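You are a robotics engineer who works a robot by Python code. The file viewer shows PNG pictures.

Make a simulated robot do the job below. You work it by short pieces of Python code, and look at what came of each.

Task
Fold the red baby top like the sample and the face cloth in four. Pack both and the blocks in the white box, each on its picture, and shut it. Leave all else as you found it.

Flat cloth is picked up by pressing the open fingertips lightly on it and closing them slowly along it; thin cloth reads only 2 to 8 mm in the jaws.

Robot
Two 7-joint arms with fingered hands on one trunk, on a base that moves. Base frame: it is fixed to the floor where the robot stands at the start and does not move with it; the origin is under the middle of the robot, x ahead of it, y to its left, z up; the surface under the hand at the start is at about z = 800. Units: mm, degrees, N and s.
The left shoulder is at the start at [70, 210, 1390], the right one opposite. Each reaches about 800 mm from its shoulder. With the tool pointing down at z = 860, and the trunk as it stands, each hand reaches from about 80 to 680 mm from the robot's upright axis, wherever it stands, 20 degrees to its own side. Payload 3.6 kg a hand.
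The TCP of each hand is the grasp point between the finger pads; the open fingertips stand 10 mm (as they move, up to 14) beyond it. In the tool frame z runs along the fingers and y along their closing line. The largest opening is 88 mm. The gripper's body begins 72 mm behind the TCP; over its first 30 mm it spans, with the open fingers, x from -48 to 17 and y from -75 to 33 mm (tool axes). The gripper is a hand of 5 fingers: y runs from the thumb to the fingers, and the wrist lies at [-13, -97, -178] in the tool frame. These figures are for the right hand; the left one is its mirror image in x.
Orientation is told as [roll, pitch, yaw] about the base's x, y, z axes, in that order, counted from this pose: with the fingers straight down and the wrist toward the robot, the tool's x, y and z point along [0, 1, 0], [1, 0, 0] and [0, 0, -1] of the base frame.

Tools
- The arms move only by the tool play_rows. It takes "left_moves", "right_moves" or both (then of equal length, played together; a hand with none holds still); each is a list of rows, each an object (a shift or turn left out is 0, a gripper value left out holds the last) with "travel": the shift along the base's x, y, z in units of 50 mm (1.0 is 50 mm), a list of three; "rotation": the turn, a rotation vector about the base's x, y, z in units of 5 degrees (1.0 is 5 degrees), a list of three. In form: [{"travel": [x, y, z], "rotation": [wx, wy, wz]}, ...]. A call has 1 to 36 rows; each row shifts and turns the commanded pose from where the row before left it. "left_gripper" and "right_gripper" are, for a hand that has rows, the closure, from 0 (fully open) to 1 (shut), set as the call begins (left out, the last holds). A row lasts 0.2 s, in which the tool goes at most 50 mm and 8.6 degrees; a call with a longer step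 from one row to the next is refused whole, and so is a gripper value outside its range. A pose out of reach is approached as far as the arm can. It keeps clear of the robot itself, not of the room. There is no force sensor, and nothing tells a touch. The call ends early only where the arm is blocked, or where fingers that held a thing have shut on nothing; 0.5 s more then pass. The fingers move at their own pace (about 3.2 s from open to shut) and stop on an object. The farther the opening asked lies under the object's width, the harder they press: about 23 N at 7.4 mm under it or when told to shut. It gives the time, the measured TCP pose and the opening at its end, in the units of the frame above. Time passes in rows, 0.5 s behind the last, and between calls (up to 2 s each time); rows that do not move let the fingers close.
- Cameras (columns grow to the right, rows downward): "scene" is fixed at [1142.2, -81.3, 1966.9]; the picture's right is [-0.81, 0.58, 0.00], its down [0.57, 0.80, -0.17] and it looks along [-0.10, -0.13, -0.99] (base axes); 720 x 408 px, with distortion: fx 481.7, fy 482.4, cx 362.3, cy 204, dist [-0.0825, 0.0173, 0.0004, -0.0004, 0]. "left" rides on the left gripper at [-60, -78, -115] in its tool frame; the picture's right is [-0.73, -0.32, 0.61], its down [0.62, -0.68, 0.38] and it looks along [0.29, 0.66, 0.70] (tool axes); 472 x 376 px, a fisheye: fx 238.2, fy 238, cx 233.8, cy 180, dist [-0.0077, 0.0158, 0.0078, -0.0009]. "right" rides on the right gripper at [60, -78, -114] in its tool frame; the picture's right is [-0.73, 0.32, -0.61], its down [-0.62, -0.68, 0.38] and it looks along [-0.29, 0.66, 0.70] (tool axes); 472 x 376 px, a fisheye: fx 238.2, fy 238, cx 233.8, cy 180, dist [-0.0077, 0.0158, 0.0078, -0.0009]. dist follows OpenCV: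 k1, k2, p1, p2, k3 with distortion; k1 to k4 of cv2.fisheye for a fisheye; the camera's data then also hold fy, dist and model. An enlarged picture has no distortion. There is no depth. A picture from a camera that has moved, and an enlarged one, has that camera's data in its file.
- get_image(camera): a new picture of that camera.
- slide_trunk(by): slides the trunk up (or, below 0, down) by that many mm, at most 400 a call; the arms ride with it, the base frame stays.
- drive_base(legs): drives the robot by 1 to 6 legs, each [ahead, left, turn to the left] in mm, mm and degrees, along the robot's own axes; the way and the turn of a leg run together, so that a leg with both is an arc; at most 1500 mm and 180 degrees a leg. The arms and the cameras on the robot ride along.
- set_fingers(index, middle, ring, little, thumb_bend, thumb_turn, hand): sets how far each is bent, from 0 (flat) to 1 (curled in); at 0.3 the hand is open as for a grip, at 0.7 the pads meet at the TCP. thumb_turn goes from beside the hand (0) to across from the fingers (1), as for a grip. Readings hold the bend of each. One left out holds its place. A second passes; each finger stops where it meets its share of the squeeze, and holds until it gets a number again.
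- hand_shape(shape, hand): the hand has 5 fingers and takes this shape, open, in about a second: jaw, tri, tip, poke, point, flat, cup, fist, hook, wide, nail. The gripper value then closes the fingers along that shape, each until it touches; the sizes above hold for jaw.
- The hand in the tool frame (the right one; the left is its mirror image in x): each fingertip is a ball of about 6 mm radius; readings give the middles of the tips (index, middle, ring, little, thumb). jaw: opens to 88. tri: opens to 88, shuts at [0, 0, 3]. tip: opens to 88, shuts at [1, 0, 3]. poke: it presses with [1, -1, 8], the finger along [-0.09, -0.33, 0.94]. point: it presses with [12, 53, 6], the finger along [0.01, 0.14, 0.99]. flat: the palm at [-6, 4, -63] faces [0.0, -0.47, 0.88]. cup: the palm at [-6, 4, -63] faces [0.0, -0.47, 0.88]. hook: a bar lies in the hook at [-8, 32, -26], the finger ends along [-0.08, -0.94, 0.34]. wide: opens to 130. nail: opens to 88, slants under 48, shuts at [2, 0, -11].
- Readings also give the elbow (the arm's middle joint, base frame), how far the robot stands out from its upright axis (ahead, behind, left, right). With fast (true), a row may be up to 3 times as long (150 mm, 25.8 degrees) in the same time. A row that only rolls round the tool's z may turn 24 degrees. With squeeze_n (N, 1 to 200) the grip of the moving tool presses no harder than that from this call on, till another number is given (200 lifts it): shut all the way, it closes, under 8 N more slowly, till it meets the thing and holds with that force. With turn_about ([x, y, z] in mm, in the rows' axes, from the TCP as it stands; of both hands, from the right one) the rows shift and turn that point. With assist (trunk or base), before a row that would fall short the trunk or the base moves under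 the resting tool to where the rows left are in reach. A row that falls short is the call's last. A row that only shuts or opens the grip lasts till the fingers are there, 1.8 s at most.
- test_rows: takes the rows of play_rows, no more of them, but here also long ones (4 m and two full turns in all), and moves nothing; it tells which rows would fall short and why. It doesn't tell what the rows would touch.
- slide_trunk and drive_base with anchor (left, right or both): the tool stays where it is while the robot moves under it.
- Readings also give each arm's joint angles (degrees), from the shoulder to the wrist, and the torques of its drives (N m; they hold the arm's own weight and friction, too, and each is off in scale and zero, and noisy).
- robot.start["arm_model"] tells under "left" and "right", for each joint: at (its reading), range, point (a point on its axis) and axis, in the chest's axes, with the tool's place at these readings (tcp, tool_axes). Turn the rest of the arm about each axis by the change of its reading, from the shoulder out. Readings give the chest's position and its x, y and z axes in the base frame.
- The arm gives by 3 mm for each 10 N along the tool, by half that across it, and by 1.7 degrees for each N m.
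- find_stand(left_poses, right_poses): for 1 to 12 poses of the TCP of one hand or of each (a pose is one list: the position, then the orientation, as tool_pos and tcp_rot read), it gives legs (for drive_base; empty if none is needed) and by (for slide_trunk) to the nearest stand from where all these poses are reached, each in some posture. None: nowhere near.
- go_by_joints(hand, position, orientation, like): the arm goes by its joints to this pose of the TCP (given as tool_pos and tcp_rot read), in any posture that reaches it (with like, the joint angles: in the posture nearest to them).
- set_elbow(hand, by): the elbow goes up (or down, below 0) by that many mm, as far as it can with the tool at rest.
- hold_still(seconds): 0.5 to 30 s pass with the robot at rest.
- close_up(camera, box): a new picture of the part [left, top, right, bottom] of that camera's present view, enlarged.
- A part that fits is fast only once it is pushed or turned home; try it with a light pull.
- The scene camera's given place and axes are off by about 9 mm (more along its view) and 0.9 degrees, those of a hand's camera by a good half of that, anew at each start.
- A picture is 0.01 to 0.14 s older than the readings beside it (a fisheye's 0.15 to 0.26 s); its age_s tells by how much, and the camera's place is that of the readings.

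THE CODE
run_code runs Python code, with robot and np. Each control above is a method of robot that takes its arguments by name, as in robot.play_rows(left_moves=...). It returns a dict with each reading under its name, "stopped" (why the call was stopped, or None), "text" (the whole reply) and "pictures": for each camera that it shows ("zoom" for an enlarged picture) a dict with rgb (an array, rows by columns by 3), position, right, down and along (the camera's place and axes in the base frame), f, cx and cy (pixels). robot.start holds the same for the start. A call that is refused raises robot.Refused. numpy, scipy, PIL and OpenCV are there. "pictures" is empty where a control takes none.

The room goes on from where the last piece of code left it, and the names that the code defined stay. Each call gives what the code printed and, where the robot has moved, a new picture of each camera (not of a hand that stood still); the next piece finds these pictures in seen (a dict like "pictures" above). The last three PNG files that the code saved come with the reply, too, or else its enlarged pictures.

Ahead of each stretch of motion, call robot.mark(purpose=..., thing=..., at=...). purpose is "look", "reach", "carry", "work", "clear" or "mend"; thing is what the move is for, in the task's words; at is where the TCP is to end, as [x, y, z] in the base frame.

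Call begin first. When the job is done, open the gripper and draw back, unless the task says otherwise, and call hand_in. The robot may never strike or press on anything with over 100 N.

Request:
begin()

```text
The code runs in /workdir/runs/start0.
t: 0.0
left_tool_pos: [515.8, 239.9, 992.2]
left_tcp_rot: [-0.1, 0.0, 0.0]
left_gripper_width: 87.6
left_shape: jaw
left_bend: [0.3, 0.3, 0.3, 0.3, 0.3, 0.97]
left_fingertips: [[-5.8, 48.7, 1.6], [9.5, 50.6, 3.6], [24.2, 50.2, 0.4], [36.1, 47.6, -15.8], [-0.1, -50.2, 1.5]]
left_joint angles: [13.3, 36.0, -25.6, 104.7, 19.7, -67.0, 31.9]
left_joint torques: [8.91, 4.93, 4.01, 3.89, -0.29, 0.39, 0.03]
left_elbow: [154.0, 380.0, 1147.0]
right_tool_pos: [512.4, -245.9, 1020.5]
right_tcp_rot: [0.0, 0.0, 0.0]
right_gripper_width: 87.6
right_shape: jaw
right_bend: [0.3, 0.3, 0.3, 0.3, 0.3, 0.97]
right_fingertips: [[4.7, 49.3, 3.0], [-8.6, 50.1, 3.8], [-23.0, 49.9, -0.7], [-35.8, 47.8, -16.3], [-0.2, -49.9, 0.8]]
right_joint angles: [7.8, 13.7, -1.5, 108.9, 11.3, -78.9, 5.9]
right_joint torques: [10.52, 2.23, 1.31, 6.99, -0.05, 0.49, 0.08]
right_elbow: [140.0, -282.0, 1098.0]
trunk travel left (down, up): [-925.0, 15.0]
robot x, y, heading: [5.6, -1.0, -0.1]
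stands out: [580.0, 270.0, 460.0, 340.0]
chest position: [2.9, 0.4, 1389.5]
chest axes: [[1.0, 0.0, -0.0021], [0.0, 1.0, -0.0003], [0.0021, 0.0003, 1.0]]
at 0 s; pictures: scene, right, left
```

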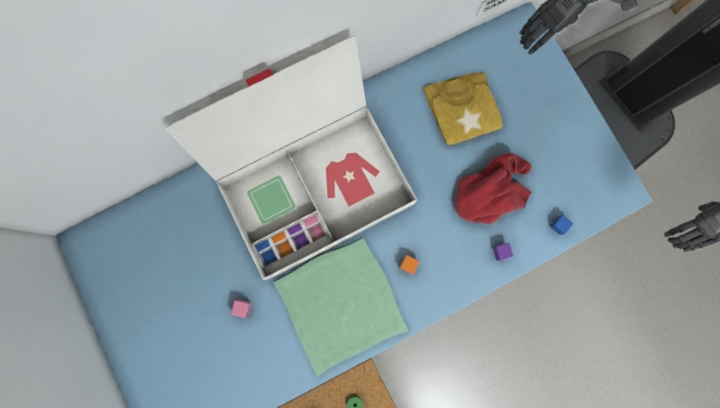

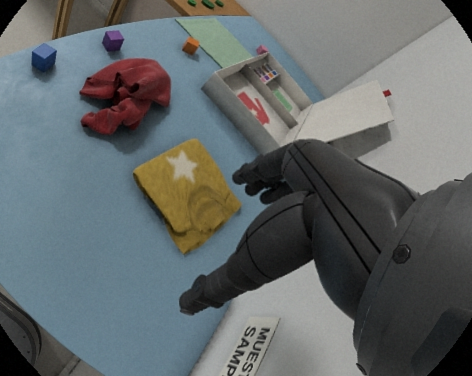

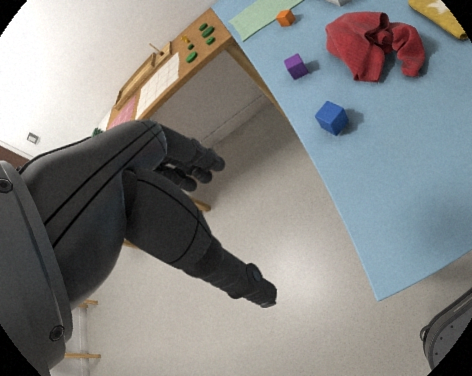

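```python
import numpy as np, cv2, json
from PIL import Image
s=robot.start
print(s.keys())
for k,v in s['pictures'].items():
    print(k,{a:(b if a!='rgb' else b.shape) for a,b in v.items()})
print(json.dumps(s['arm_model'],default=lambda x:x.tolist()))
z=robot.close_up(camera='scene',box=[410,50,590,250])
z2=robot.close_up(camera='scene',box=[150,20,440,290])
z3=robot.close_up(camera='scene',box=[200,220,450,390])
print({a:(b if a!='rgb' else b.shape) for a,b in z['pictures']['zoom'].items()})
```

```text
dict_keys(['stopped', 'text', 't', 'left_tool_pos', 'left_tcp_rot', 'left_gripper_width', 'left_shape', 'left_bend', 'left_fingertips', 'left_joint angles', 'left_joint torques', 'left_elbow', 'right_tool_pos', 'right_tcp_rot', 'right_gripper_width', 'right_shape', 'right_bend', 'right_fingertips', 'right_joint angles', 'right_joint torques', 'right_elbow', 'trunk travel left (down, up)', 'robot x, y, heading', 'stands out', 'chest position', 'chest axes', 'pictures', 'arm_model'])
scene {'position': array([1142.2,  -81.3, 1966.9]), 'right': array([-0.8126,  0.5828,  0.    ]), 'down': array([ 0.5748,  0.8014, -0.1655]), 'along': array([-0.0965, -0.1345, -0.9862]), 'f': 481.7, 'cx': 362.3, 'cy': 204.0, 'fy': 482.4, 'dist': array([-0.0825,  0.0173,  0.0004, -0.0004,  0.    ]), 'model': 'radial', 'age_s': 0.021, 'rgb': (408, 720, 3)}
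right {'position': array([ 434.4, -186.4, 1133.7]), 'right': array([ 0.323 , -0.725 ,  0.6083]), 'down': array([-0.6813, -0.6243, -0.3823]), 'along': array([ 0.6569, -0.2909, -0.6956]), 'f': 238.2, 'cx': 233.8, 'cy': 180.0, 'fy': 238.0, 'dist': array([-0.0077,  0.0158,  0.0078, -0.0009]), 'model': 'fisheye', 'age_s': 0.174, 'rgb': (376, 472, 3)}
left {'position': array([ 438. ,  180.3, 1107. ]), 'right': array([-0.3232, -0.7269, -0.606 ]), 'down': array([-0.6807,  0.6234, -0.3847]), 'along': array([ 0.6574,  0.2881, -0.6962]), 'f': 238.2, 'cx': 233.8, 'cy': 180.0, 'fy': 238.0, 'dist': array([-0.0077,  0.0158,  0.0078, -0.0009]), 'model': 'fisheye', 'age_s': 0.174, 'rgb': (376, 472, 3)}
{"left": {"at": [13.29, 35.99, -25.63, 104.65, 19.73, -67.01, 31.92], "range": [[-66.0, 170.0], [-23.0, 147.0], [-147.0, 147.0], [2.0, 144.0], [-164.0, 164.0], [-81.0, 81.0], [-172.0, 172.0]], "point": [[67.1, 142.0, 0.3], [67.1, 209.9, 0.3], [84.3, 264.0, -72.1], [151.9, 380.1, -242.1], [244.0, 348.6, -249.5], [413.9, 252.1, -217.4], [447.2, 252.1, -261.2]], "axis": [[0.0, -1.0, -0.0003], [0.9727, -0.0001, 0.232], [-0.1877, -0.5879, 0.7868], [-0.2979, -0.7293, -0.616], [-0.858, 0.4873, -0.162], [-0.4216, -0.8486, -0.3196], [-0.6051, 0.0008, 0.7961]], "slides": [false, false, false, false, false, false, false], "tcp": [511.6, 239.4, -394.8], "tool_axes": [[0.0008, 1.0, -0.0004], [1.0, -0.0008, 0.0042], [0.0042, -0.0004, -1.0]]}, "right": {"at": [7.84, 13.66, -1.55, 108.87, 11.32, -78.86, 5.91], "range": [[-66.0, 170.0], [-23.0, 147.0], [-147.0, 147.0], [2.0, 144.0], [-164.0, 164.0], [-81.0, 81.0], [-172.0, 172.0]], "point": [[67.1, -142.7, 0.2], [67.1, -210.7, 0.2], [79.4, -232.4, -88.3], [137.2, -282.3, -291.2], [233.5, -279.1, -275.8], [410.6, -259.1, -189.4], [443.9, -259.1, -233.2]], "axis":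 [[0.0, -1.0, -0.0003], [-0.9904, 0.0, -0.1385], [0.1345, -0.2359, -0.9624], [-0.0059, -0.9714, 0.2373], [0.8941, 0.1011, 0.4363], [0.0821, -0.9947, 0.0624], [0.6047, 0.0, -0.7964]], "slides": [false, false, false, false, false, false, false], "tcp": [508.1, -246.5, -366.8], "tool_axes": [[0.0, 1.0, 0.0], [1.0, 0.0, 0.0037], [0.0037, 0.0, -1.0]]}}
{'position': array([1142.2,  -81.3, 1966.9]), 'right': array([-0.8126,  0.5828,  0.    ]), 'down': array([ 0.5748,  0.8014, -0.1655]), 'along': array([-0.0965, -0.1345, -0.9862]), 'f': 967.3, 'cx': 77.0, 'cy': 317.5, 'age_s': 0.021, 'rgb': (411, 720, 3)}
at 0 s; pictures: 002_zoom.png, 003_zoom.png, 004_zoom.png
```

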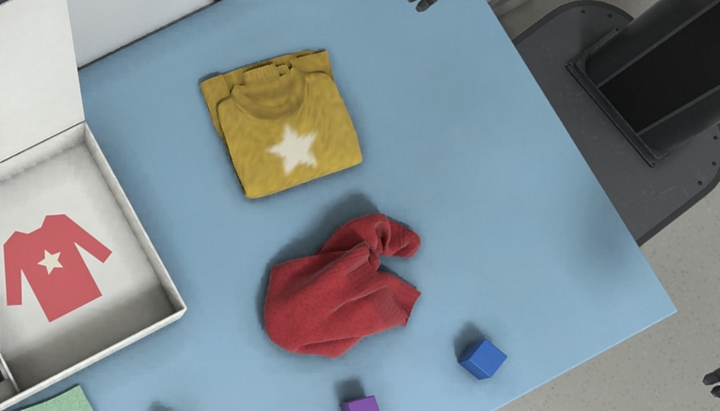

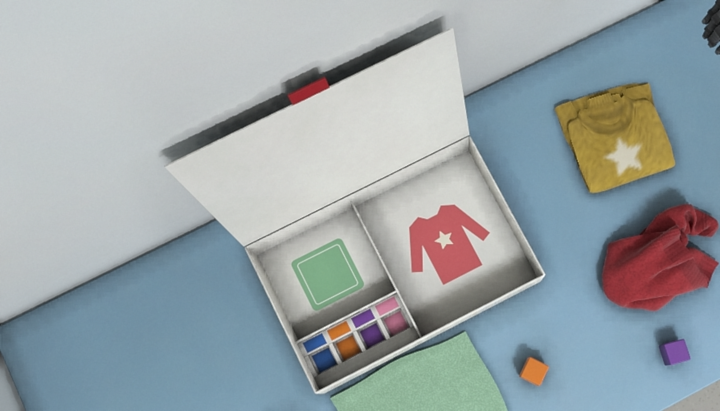

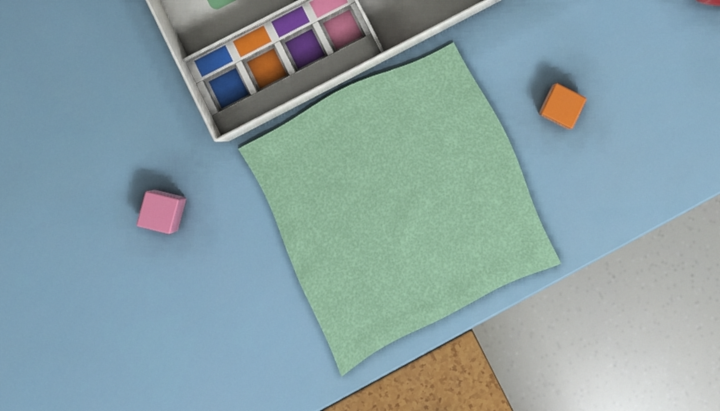

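```python
from PIL import ImageDraw
from scipy.spatial.transform import Rotation as Rot
def camR(c): 
    R=np.array([c['right'],c['down'],c['along']],float)
    u,_,vt=np.linalg.svd(R); return u@vt
def proj(c,P):
    P=np.asarray(P,float); sh=P.shape[:-1]
    q=(P.reshape(-1,3)-c['position'])@camR(c).T
    f=c['f'];fy=c.get('fy',f);m=c.get('model')
    if m=='fisheye':
        r=np.hypot(q[:,0],q[:,1]);th=np.arctan2(r,q[:,2]);k=c['dist']
        td=th*(1+k[0]*th**2+k[1]*th**4+k[2]*th**6+k[3]*th**8)
        x=q[:,0]/np.maximum(r,1e-9)*td;y=q[:,1]/np.maximum(r,1e-9)*td
    else:
        x=q[:,0]/q[:,2];y=q[:,1]/q[:,2]
        if m=='radial':
            k1,k2,p1,p2,k3=c['dist'];r2=x*x+y*y;g=1+k1*r2+k2*r2**2+k3*r2**3
            x,y=x*g+2*p1*x*y+p2*(r2+2*x*x),y*g+p1*(r2+2*y*y)+2*p2*x*y
    return np.stack([x*f+c['cx'],y*fy+c['cy']],-1).reshape(*sh,2)
def ray(c,uv):
    uv=np.asarray(uv,float);f=c['f'];fy=c.get('fy',f);m=c.get('model')
    x=(uv[0]-c['cx'])/f;y=(uv[1]-c['cy'])/fy
    if m=='fisheye':
        td=np.hypot(x,y);th=td;k=c['dist']
        for _ in range(30): th=td/(1+k[0]*th**2+k[1]*th**4+k[2]*th**6+k[3]*th**8)
        d=np.array([x/max(td,1e-9)*np.sin(th),y/max(td,1e-9)*np.sin(th),np.cos(th)])
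    else:
        if m=='radial':
            K=np.array([[f,0,c['cx']],[0,fy,c['cy']],[0,0,1]])
            x,y=cv2.undistortPoints(uv.reshape(1,1,2),K,np.array(c['dist'])).ravel()
        d=np.array([x,y,1.])
    d=camR(c).T@d;return d/np.linalg.norm(d)
def unp(c,uv,z=800):
    d=ray(c,uv);p=np.array(c['position'],float);return p+d*(z-p[2])/d[2]
def tri(obs):
    A=np.zeros((3,3));b=np.zeros(3)
    for c,uv in obs:
        d=ray(c,uv);M=np.eye(3)-np.outer(d,d);A+=M;b+=M@c['position']
    p=np.linalg.solve(A,b)
    return p,[round(float(np.linalg.norm(np.cross(ray(c,uv),p-c['position']))),1) for c,uv in obs]
def ortho(c,x0,x1,y0,y1,z=800,sc=1.0,name=None,grid=50):
    # picture: x to the right, y up
    xs=np.arange(x0,x1,1/sc);ys=np.arange(y1,y0,-1/sc)
    X,Y=np.meshgrid(xs,ys);uv=proj(c,np.stack([X,Y,np.full_like(X,z)],-1)).astype(np.float32)
    im=cv2.remap(c['rgb'],uv[...,0],uv[...,1],cv2.INTER_CUBIC)
    raw=im.copy()
    if name:
        I=Image.fromarray(im);D=ImageDraw.Draw(I,'RGBA')
        if grid:
            for x in np.arange(np.ceil(x0/grid)*grid,x1,grid):
                D.line([((x-x0)*sc,0),((x-x0)*sc,I.size[1])],fill=(255,255,255,50));D.text(((x-x0)*sc+1,0),str(int(x)),fill=(0,0,0,255))
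            for y in np.arange(np.ceil(y0/grid)*grid,y1,grid):
                D.line([(0,(y1-y)*sc),(I.size[0],(y1-y)*sc)],fill=(255,255,255,50));D.text((0,(y1-y)*sc),str(int(y)),fill=(0,0,0,255))
        I.save(name)
    return raw
P0=robot.start['pictures']
ortho(P0['scene'],200,2000,-700,600,sc=0.75,name='o1.png',grid=100)
Image.fromarray(cv2.resize(P0['right']['rgb'],None,fx=2.5,fy=2.5,interpolation=cv2.INTER_CUBIC)).save('r.png')
Image.fromarray(cv2.resize(P0['left']['rgb'],None,fx=2.5,fy=2.5,interpolation=cv2.INTER_CUBIC)).save('l.png')
```

```text
at 0 s; pictures: o1.png, r.png, l.png
```

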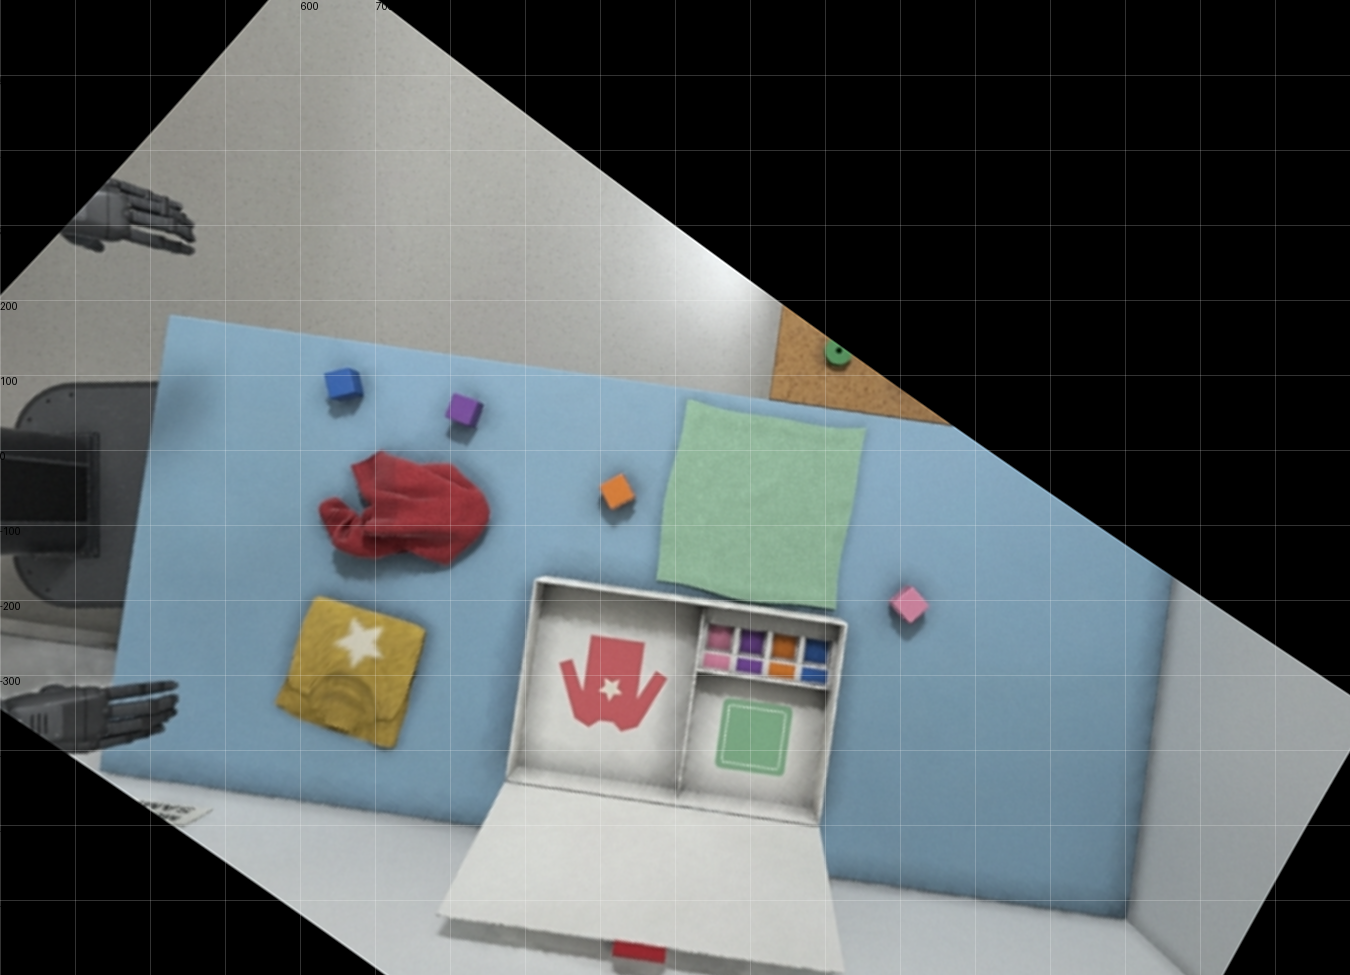

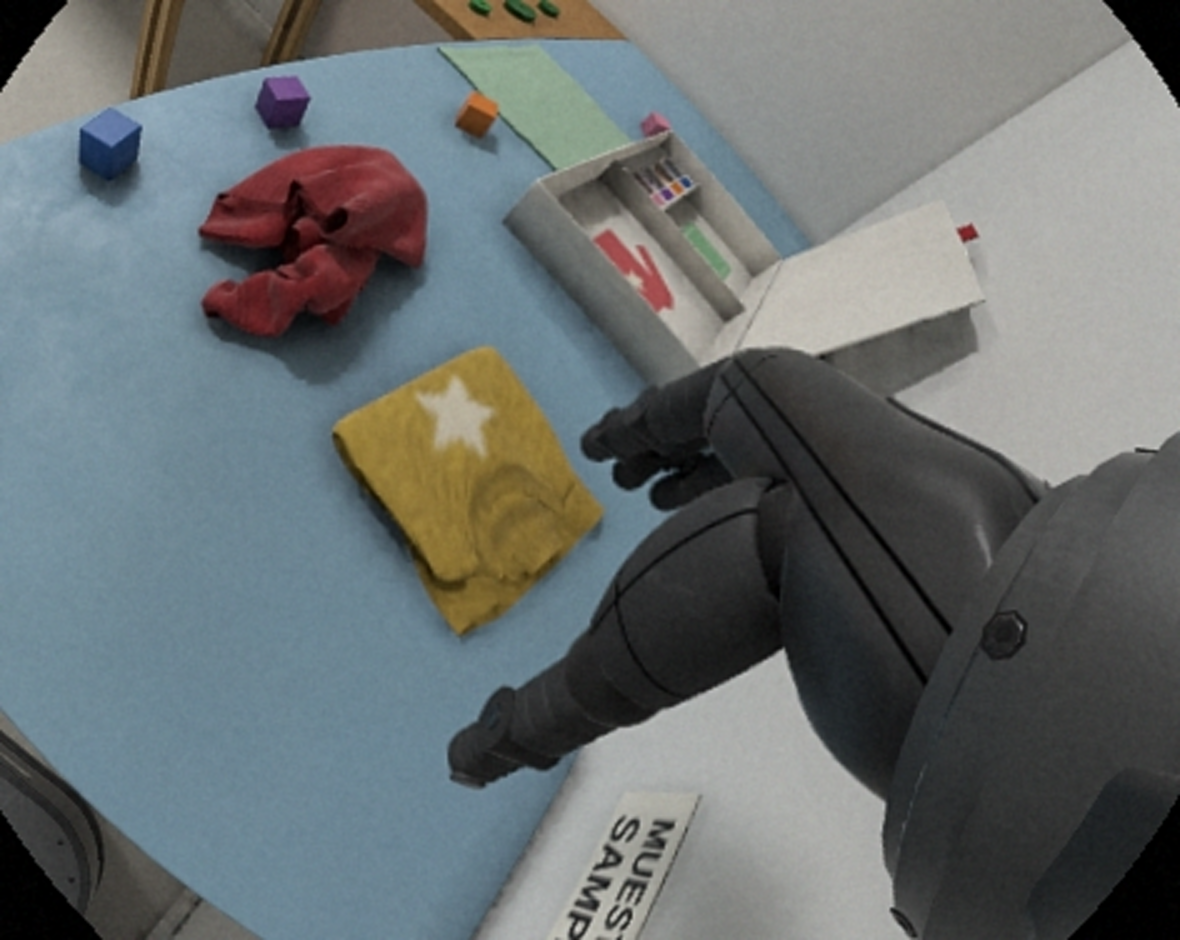

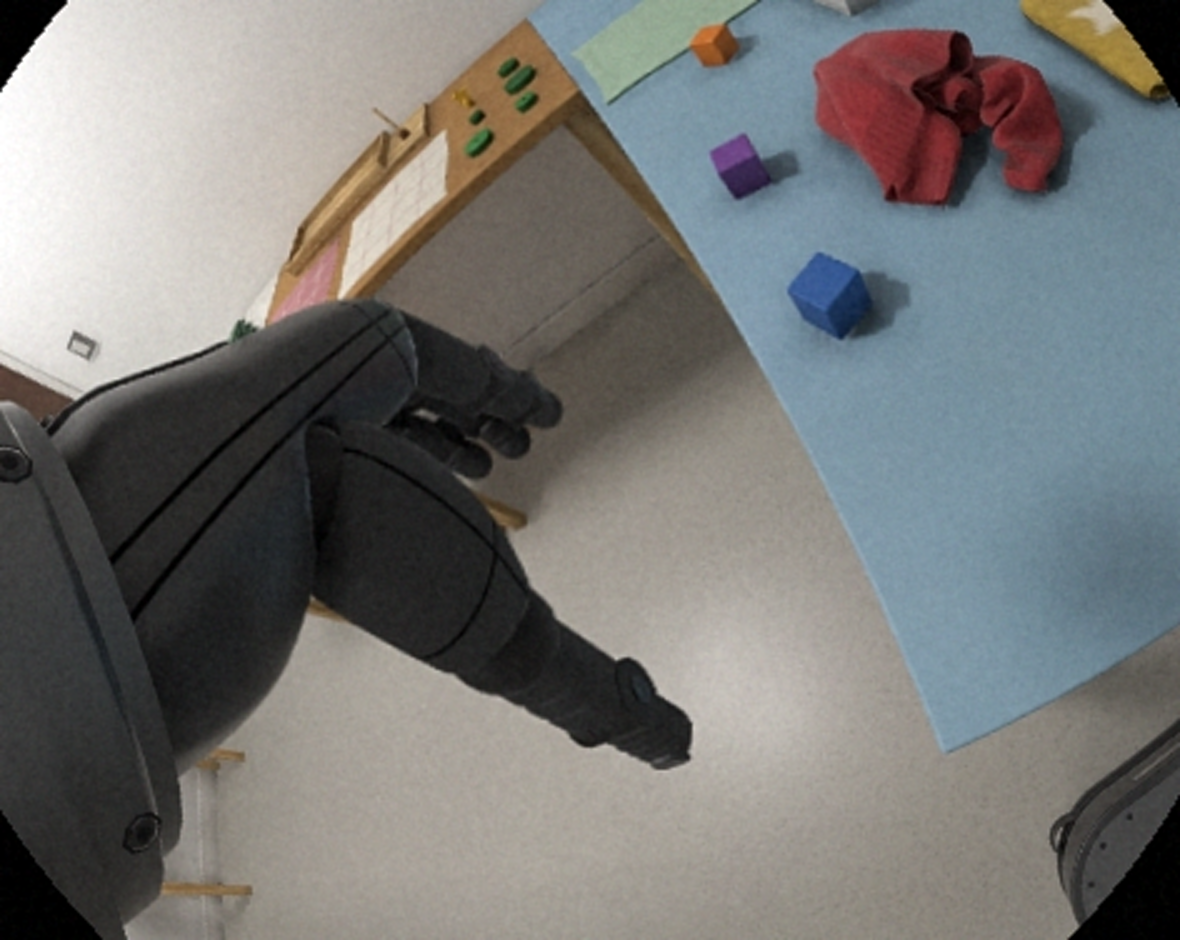

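```python
za=robot.close_up(camera='scene',box=[405,60,525,160])
zb=robot.close_up(camera='scene',box=[435,140,555,235])
zc=robot.close_up(camera='right',box=[115,130,255,265])
for z in (za,zb,zc): print(z['pictures']['zoom']['rgb'].shape, z['pictures']['zoom']['f'])
```

```text
(411, 720, 3) 1936.8
(411, 720, 3) 2060.2
(472, 472, 3) 708.8
at 0 s; pictures: 005_zoom.png, 006_zoom.png, 007_zoom.png
```

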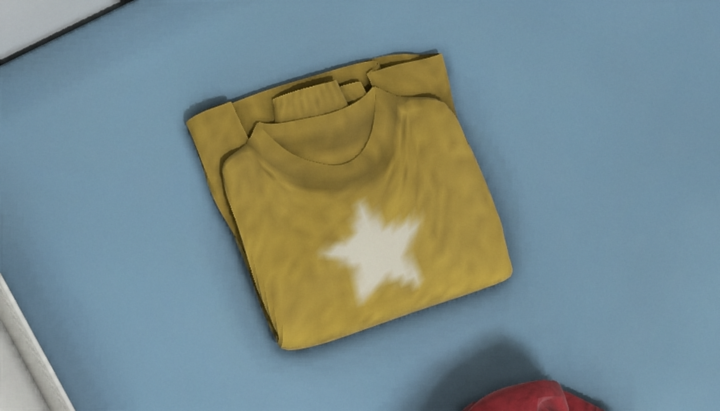

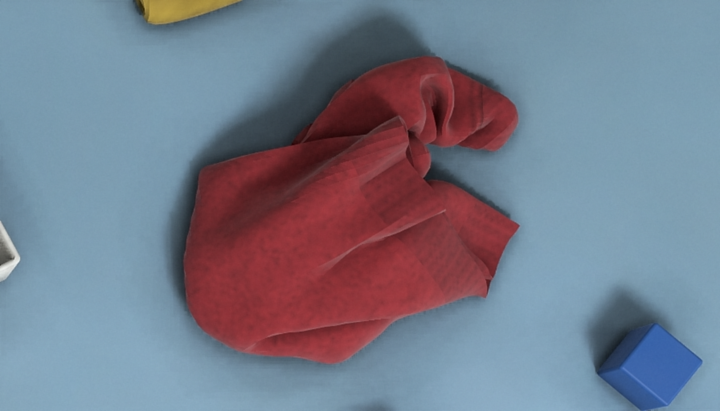

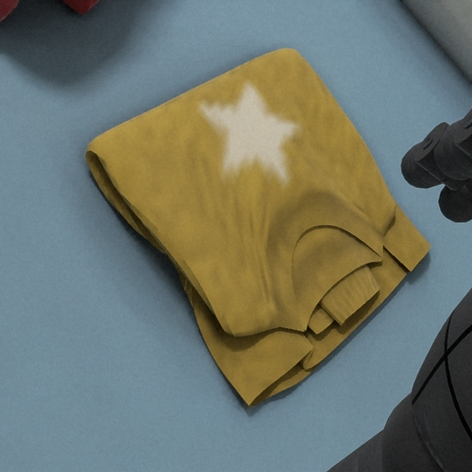

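```python
zd=robot.close_up(camera='right',box=[70,45,185,145])
ze=robot.close_up(camera='left',box=[315,0,440,95])
zf=robot.close_up(camera='right',box=[195,40,405,170])
```

```text
at 0 s; pictures: 008_zoom.png, 009_zoom.png, 010_zoom.png
```

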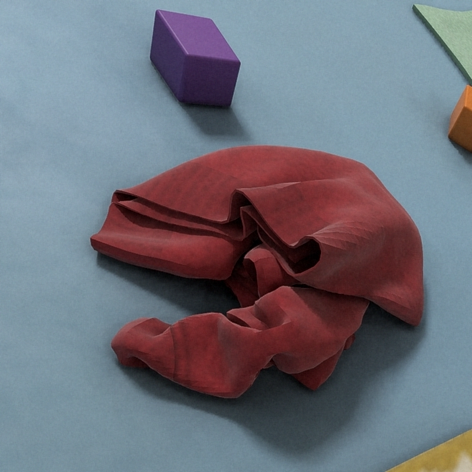

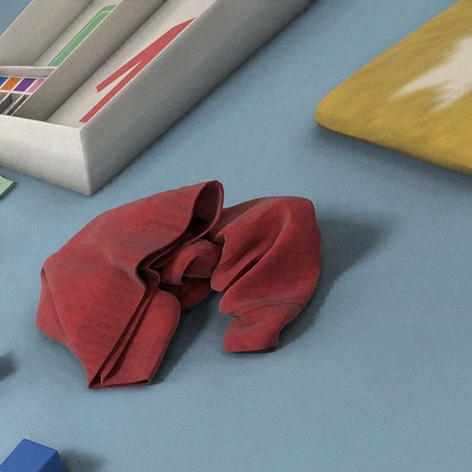

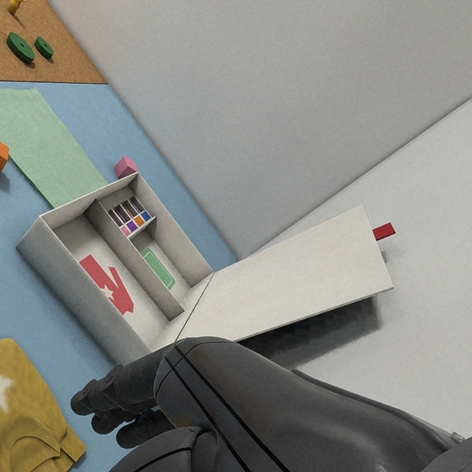

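```python
zg=robot.close_up(camera='scene',box=[235,200,345,285])
zh=robot.close_up(camera='right',box=[235,45,305,115])
zi=robot.close_up(camera='scene',box=[210,40,330,120])
```

```text
at 0 s; pictures: 011_zoom.png, 012_zoom.png, 013_zoom.png
```

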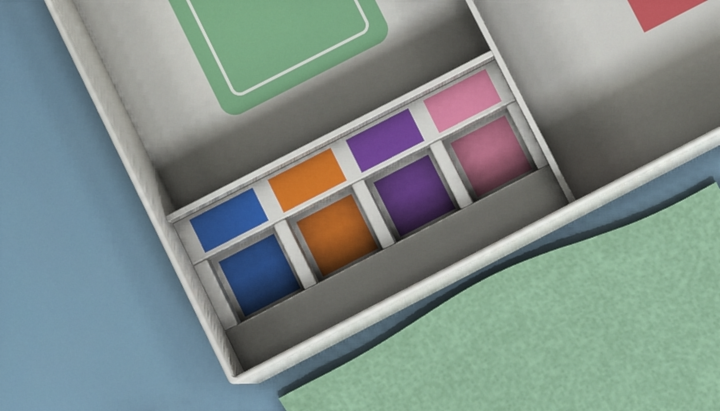

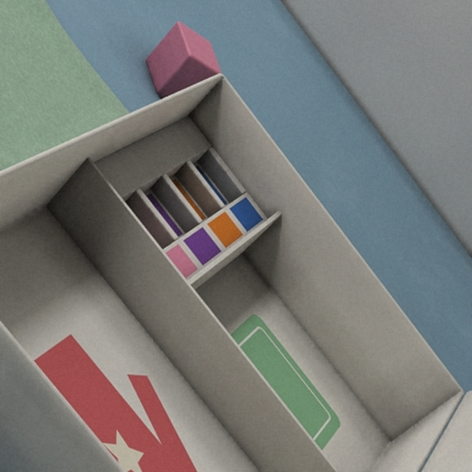

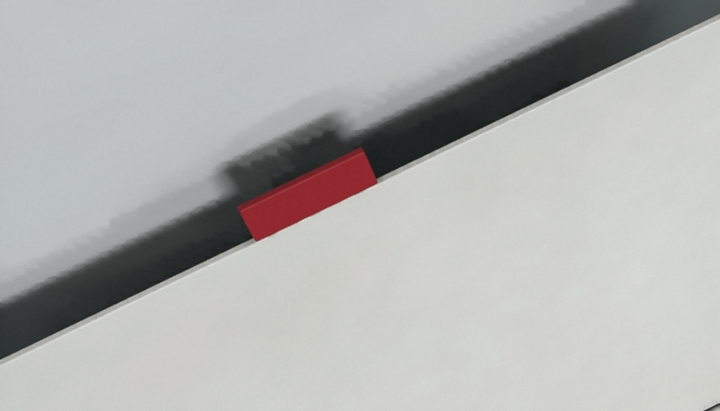

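```python
Z=lambda r:r['pictures']['zoom']
sz,sz2,sz3,sa,sb,sg,si=[Z(r) for r in (z,z2,z3,za,zb,zg,zi)]
```

```text
at 0 s; pictures: none, as the robot has not moved
```

```python
sz=Z(robot.close_up(camera='scene',box=[410,50,590,250]))
rc,rd,le,rf,rh=[Z(r) for r in (zc,zd,ze,zf,zh)]
S0,R0,L0=P0['scene'],P0['right'],P0['left']
obs={
'tabcorner':[(sz,(676,313)),(L0,(946/2.5-.3,751/2.5-.3))],
'box_nf_top':[(sz,(186,309)),(rf,(42,215)),(le,(80,130))],
'box_nf_bot':[(rf,(15,249)),(le,(91,196))],
'box_ff_top':[(sg,(233,379)),(rh,(221,75))],
'box_fb_top':[(sz2,(245,247)),(rh,(463,391))],
'div_top':[(sg,(572,201)),(rh,(89,159))],
'div2_top':[(sg,(168,218)),(rh,(281,211))],
'tab1':[(si,(362,149)),(rf,(397,231))],
'tab2':[(si,(240,208)),(rf,(392,223))],
'lid1':[(sz2,(453,30)),(rf,(393,288))],
'lid2':[(sz2,(167,165)),(rf,(361,206))],
'samp1':[(sa,(187,120)),(rc,(430,253))],
'samp2':[(sa,(443,53)),(rc,(248,405))],
'green':[(sz3,(560,264)),(rd,(414,5)),(L0,(608/2.5-.3,102/2.5-.3))],
'lab_blue_a':[(sg,(191,220)),(rh,(263,220))],
'lab_blue_b':[(sg,(207,253)),(rh,(247,197))],
'hemc1':[(sb,(519,225)),(rd,(92,238)),(le,(149,382))],
'hemc2':[(sb,(486,296)),(rd,(114,191)),(le,(88,387))],
'hemc3':[(sb,(400,117)),(rd,(312,238)),(le,(218,181))],
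'cuff':[(sb,(500,149)),(le,(226,351))],
}
for k,o in obs.items():
    p,e=tri(o);print(k,p.round(0),e)
```

```text
tabcorner [429. 196. 797.] [12.9, 12.9]
box_nf_top [ 927. -156.  860.] [10.7, 10.6, 9.7]
box_nf_bot [ 921. -148.  800.] [10.9, 10.9]
box_ff_top [1319. -220.  845.] [5.3, 5.3]
box_fb_top [1285. -476.  844.] [6.6, 6.6]
div_top [1138. -195.  825.] [7.8, 7.8]
div2_top [1306. -307.  823.] [5.7, 5.7]
tab1 [1053. -500. 1126.] [6.6, 6.6]
tab2 [1102. -508. 1125.] [5.5, 5.5]
lid1 [ 881. -468. 1104.] [7.3, 7.3]
lid2 [1276. -532. 1100.] [5.4, 5.4]
samp1 [ 723. -387.  784.] [11.8, 11.8]
samp2 [ 564. -322.  791.] [15.3, 15.3]
green [1117.   77.  804.] [7.5, 12.2, 13.7]
lab_blue_a [1298. -301.  814.] [5.4, 5.4]
lab_blue_b [1301. -283.  814.] [5.0, 5.0]
hemc1 [671.  -6. 808.] [13.7, 8.1, 9.9]
hemc2 [710.  16. 803.] [13.5, 9.0, 11.3]
hemc3 [711. -91. 875.] [16.2, 14.3, 7.5]
cuff [655. -52. 802.] [10.5, 10.5]
at 0 s; pictures: 014_zoom.png
```

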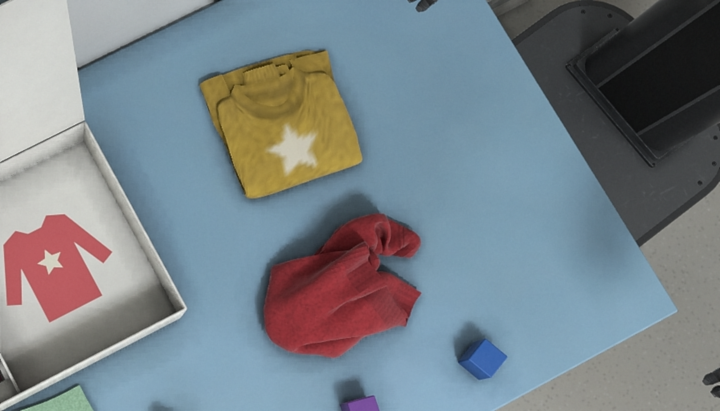

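```python
def toolR(rpy):
    return Rot.from_euler('xyz',rpy,degrees=True).as_matrix()@np.array([[0,1,0],[1,0,0],[0,0,-1.]]).T
def tips(st,h):
    return np.array(st[h+'_tool_pos'])+np.array(st[h+'_fingertips'])@toolR(st[h+'_tcp_rot']).T
def mark_pts(c,pts,name=None,sc=1,col=(0,255,0)):
    I=Image.fromarray(c['rgb']);I=I.resize((int(I.size[0]*sc),int(I.size[1]*sc)),Image.BICUBIC);D=ImageDraw.Draw(I)
    for i,uv in enumerate(proj(c,pts)):
        u,v=(uv+.5)*sc-.5;D.ellipse([u-2,v-2,u+2,v+2],outline=col);D.text((u+3,v),str(i),fill=col)
    if name:I.save(name)
    return I
s1=Z(robot.close_up(camera='scene',box=[500,0,620,68]))
s2=Z(robot.close_up(camera='scene',box=[600,190,720,258]))
r1=Z(robot.close_up(camera='right',box=[160,150,330,320]))
l1=Z(robot.close_up(camera='left',box=[140,140,310,310]))
A=mark_pts(s1,tips(s,'right'));B=mark_pts(s2,tips(s,'left'))
Image.fromarray(np.vstack([np.array(A),np.array(B)])).save('a.png')
A=mark_pts(r1,tips(s,'right'),sc=1.5);B=mark_pts(l1,tips(s,'left'),sc=1.5)
Image.fromarray(np.hstack([np.array(A),np.array(B)])).save('b.png')
print(s1['f'],r1['f'])
```

```text
2674.2 552.7
at 0 s; pictures: a.png, b.png
```

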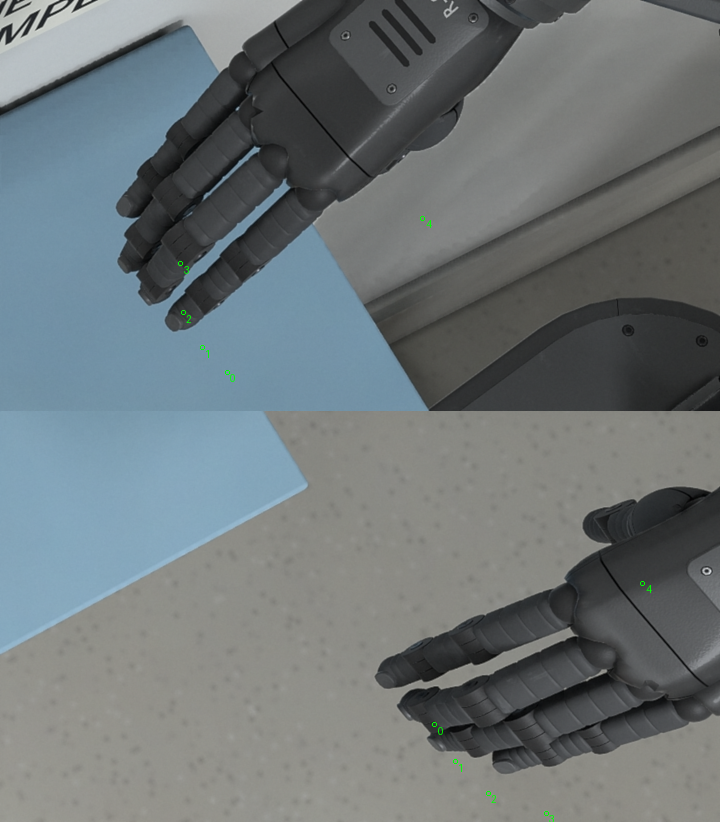

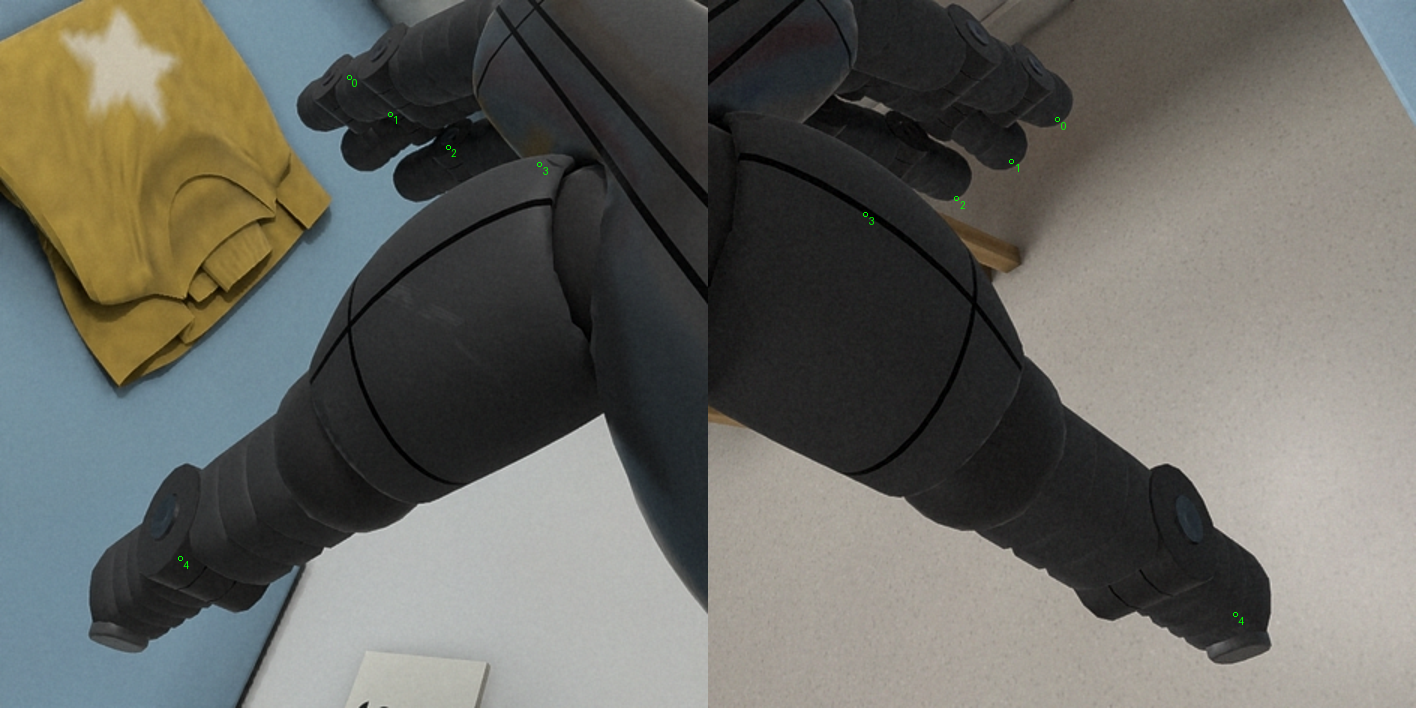

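```python
from scipy.optimize import least_squares
def nm(c,n): c['name']=n;return c
for c in (S0,sz,sz2,sz3,sa,sb,sg,si,s1,s2): nm(c,'scene')
for c in (R0,rc,rd,rf,rh,r1): nm(c,'right')
for c in (L0,le,l1): nm(c,'left')
CAL={'scene':np.zeros(6),'left':np.zeros(6),'right':np.zeros(6)}
# the zoom of a camera may look along another axis: correction is kept in the tool frame (hands) or base frame (scene)
for c in (R0,rc,rd,rf,rh,r1): c['T']=toolR(s['right_tcp_rot'])
for c in (L0,le,l1): c['T']=toolR(s['left_tcp_rot'])
def cor(c,cal=None):
    d=(cal or CAL)[c['name']];T=c.get('T',np.eye(3))
    dR=Rot.from_rotvec(T@d[3:],degrees=True).as_matrix();R=camR(c)@dR.T
    o=dict(c);o['position']=np.array(c['position'])+T@d[:3];o['right'],o['down'],o['along']=R;return o
known=[]
tr,tl=tips(s,'right'),tips(s,'left')
for i,uv in zip((0,1,2,4),[(321,108),(366,147),(418,178),(122,605)]): known.append((r1,np.array(uv)/1.5,tr[i],1.2 if i<4 else 2))
for i,uv in zip((0,1,2,4),[(340,102),(295,145),(238,176),(530,617)]): known.append((l1,np.array(uv)/1.5,tl[i],1.2 if i<4 else 2))
for i,uv in enumerate([(181,316),(154,290),(131,258),(130,203)]): known.append((s1,uv,tr[i],2))
for i,uv in enumerate([(390,262),(412,294),(441,327),(507,350),(600,112)]): known.append((s2,uv,tl[i],2))
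obs['tabcorner']=[(s2,(306,74)),(L0,(946/2.5-.3,751/2.5-.3))]
ontable=['tabcorner','box_nf_bot','green']
def BA(obs,known,ontable,verbose=True,zt0=800,zsig=10):
    keys=list(obs);X0=np.array([tri([(cor(c),uv) for c,uv in obs[k]])[0] for k in keys])
    x0=np.r_[CAL['scene'],CAL['left'],CAL['right'],zt0,X0.ravel()]
    rays={}
    def rr(c,uv):
        k=(id(c),tuple(uv))
        if k not in rays: rays[k]=ray(c,uv)
        return rays[k]
    def res(x):
        cal={'scene':x[:6],'left':x[6:12],'right':x[12:18]};X=x[19:].reshape(-1,3);r=[]
        r+=list(x[:6]/np.array([8,8,12,.8,.8,.8]));r+=list(x[6:18]/np.tile([5,5,5,.5,.5,.5],2));r.append((x[18]-zt0)/zsig)
        cc={}
        def err(c,uv,P):
            if id(c) not in cc:
                d=cal[c['name']];T=c.get('T',np.eye(3));cc[id(c)]=(np.array(c['position'])+T@d[:3],Rot.from_rotvec(T@d[3:],degrees=True).as_matrix())
            p,dR=cc[id(c)];v=P-p;return np.cross(dR@rr(c,uv),v),np.linalg.norm(v)
        for k,P in zip(keys,X):
            for c,uv in obs[k]:
                e,dist=err(c,uv,P);r+=list(e/(0.5+dist*1.2/c['f']))
            if k in ontable:r.append((P[2]-x[18])/1.0)
        for c,uv,P,sg_ in known: r+=list(err(c,uv,P)[0]/sg_)
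        return np.array(r)
    o=least_squares(res,x0,loss='soft_l1',f_scale=1.5);x=o.x
    cal={'scene':x[:6],'left':x[6:12],'right':x[12:18]}
    if verbose:
        for k in cal:print(k,cal[k].round(2))
        print('table z',x[18].round(1),'cost',o.cost)
        for k in keys:
            p,e=tri([(cor(c,cal),uv) for c,uv in obs[k]]);print(k,p.round(1),e)
    return cal
CAL=BA(obs,known,ontable)
```

```text
scene [ -5.52   7.77 -11.02   0.74   0.05  -0.63]
left [ 2.44  0.89  3.04  0.69 -0.29 -0.18]
right [-2.13  4.33 -6.98 -0.23  0.24 -0.92]
table z 804.1 cost 19.704682987233422
tabcorner [429.4 208.8 804.2] [0.3, 0.3]
box_nf_top [ 921.4 -142.1  864.3] [1.1, 1.4, 0.5]
box_nf_bot [ 920.3 -142.2  801.9] [2.1, 2.1]
box_ff_top [1307.2 -201.7  860.4] [0.3, 0.3]
box_fb_top [1269.6 -450.1  860.8] [1.1, 1.1]
div_top [1131.2 -177.5  839.6] [0.4, 0.4]
div2_top [1292.3 -285.6  839.8] [0.2, 0.2]
tab1 [1042.2 -475.8 1131.6] [0.3, 0.3]
tab2 [1090.4 -484.2 1130.8] [0.4, 0.4]
lid1 [ 872.3 -444.6 1109.4] [0.6, 0.6]
lid2 [1259.9 -506.3 1108.4] [1.0, 1.0]
samp1 [ 721.  -363.4  803.6] [0.6, 0.6]
samp2 [ 567.  -300.9  810.5] [0.5, 0.5]
green [1111.8   88.3  806.8] [2.2, 1.9, 2.7]
lab_blue_a [1285.2 -280.6  830.2] [0.3, 0.3]
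lab_blue_b [1287.8 -263.   831. ] [0.6, 0.6]
hemc1 [670.1   7.2 811. ] [0.9, 1.7, 1.0]
hemc2 [708.9  28.2 806.3] [0.6, 0.9, 0.7]
hemc3 [709.5 -77.9 878.4] [2.9, 3.3, 1.1]
cuff [649.  -32.4 808.4] [0.2, 0.2]
at 0 s; pictures: none, as the robot has not moved
```

```python
ortho(cor(S0),200,1900,-600,400,z=802,sc=0.8,name='o1.png',grid=100)
ortho(cor(L0),200,1900,-400,1400,z=802,sc=0.5,name='o2.png',grid=100)
ortho(cor(L0),-400,2200,-600,1800,z=0,sc=0.4,name='o3.png',grid=200)
```

```text
at 0 s; pictures: o1.png, o2.png, o3.png
```

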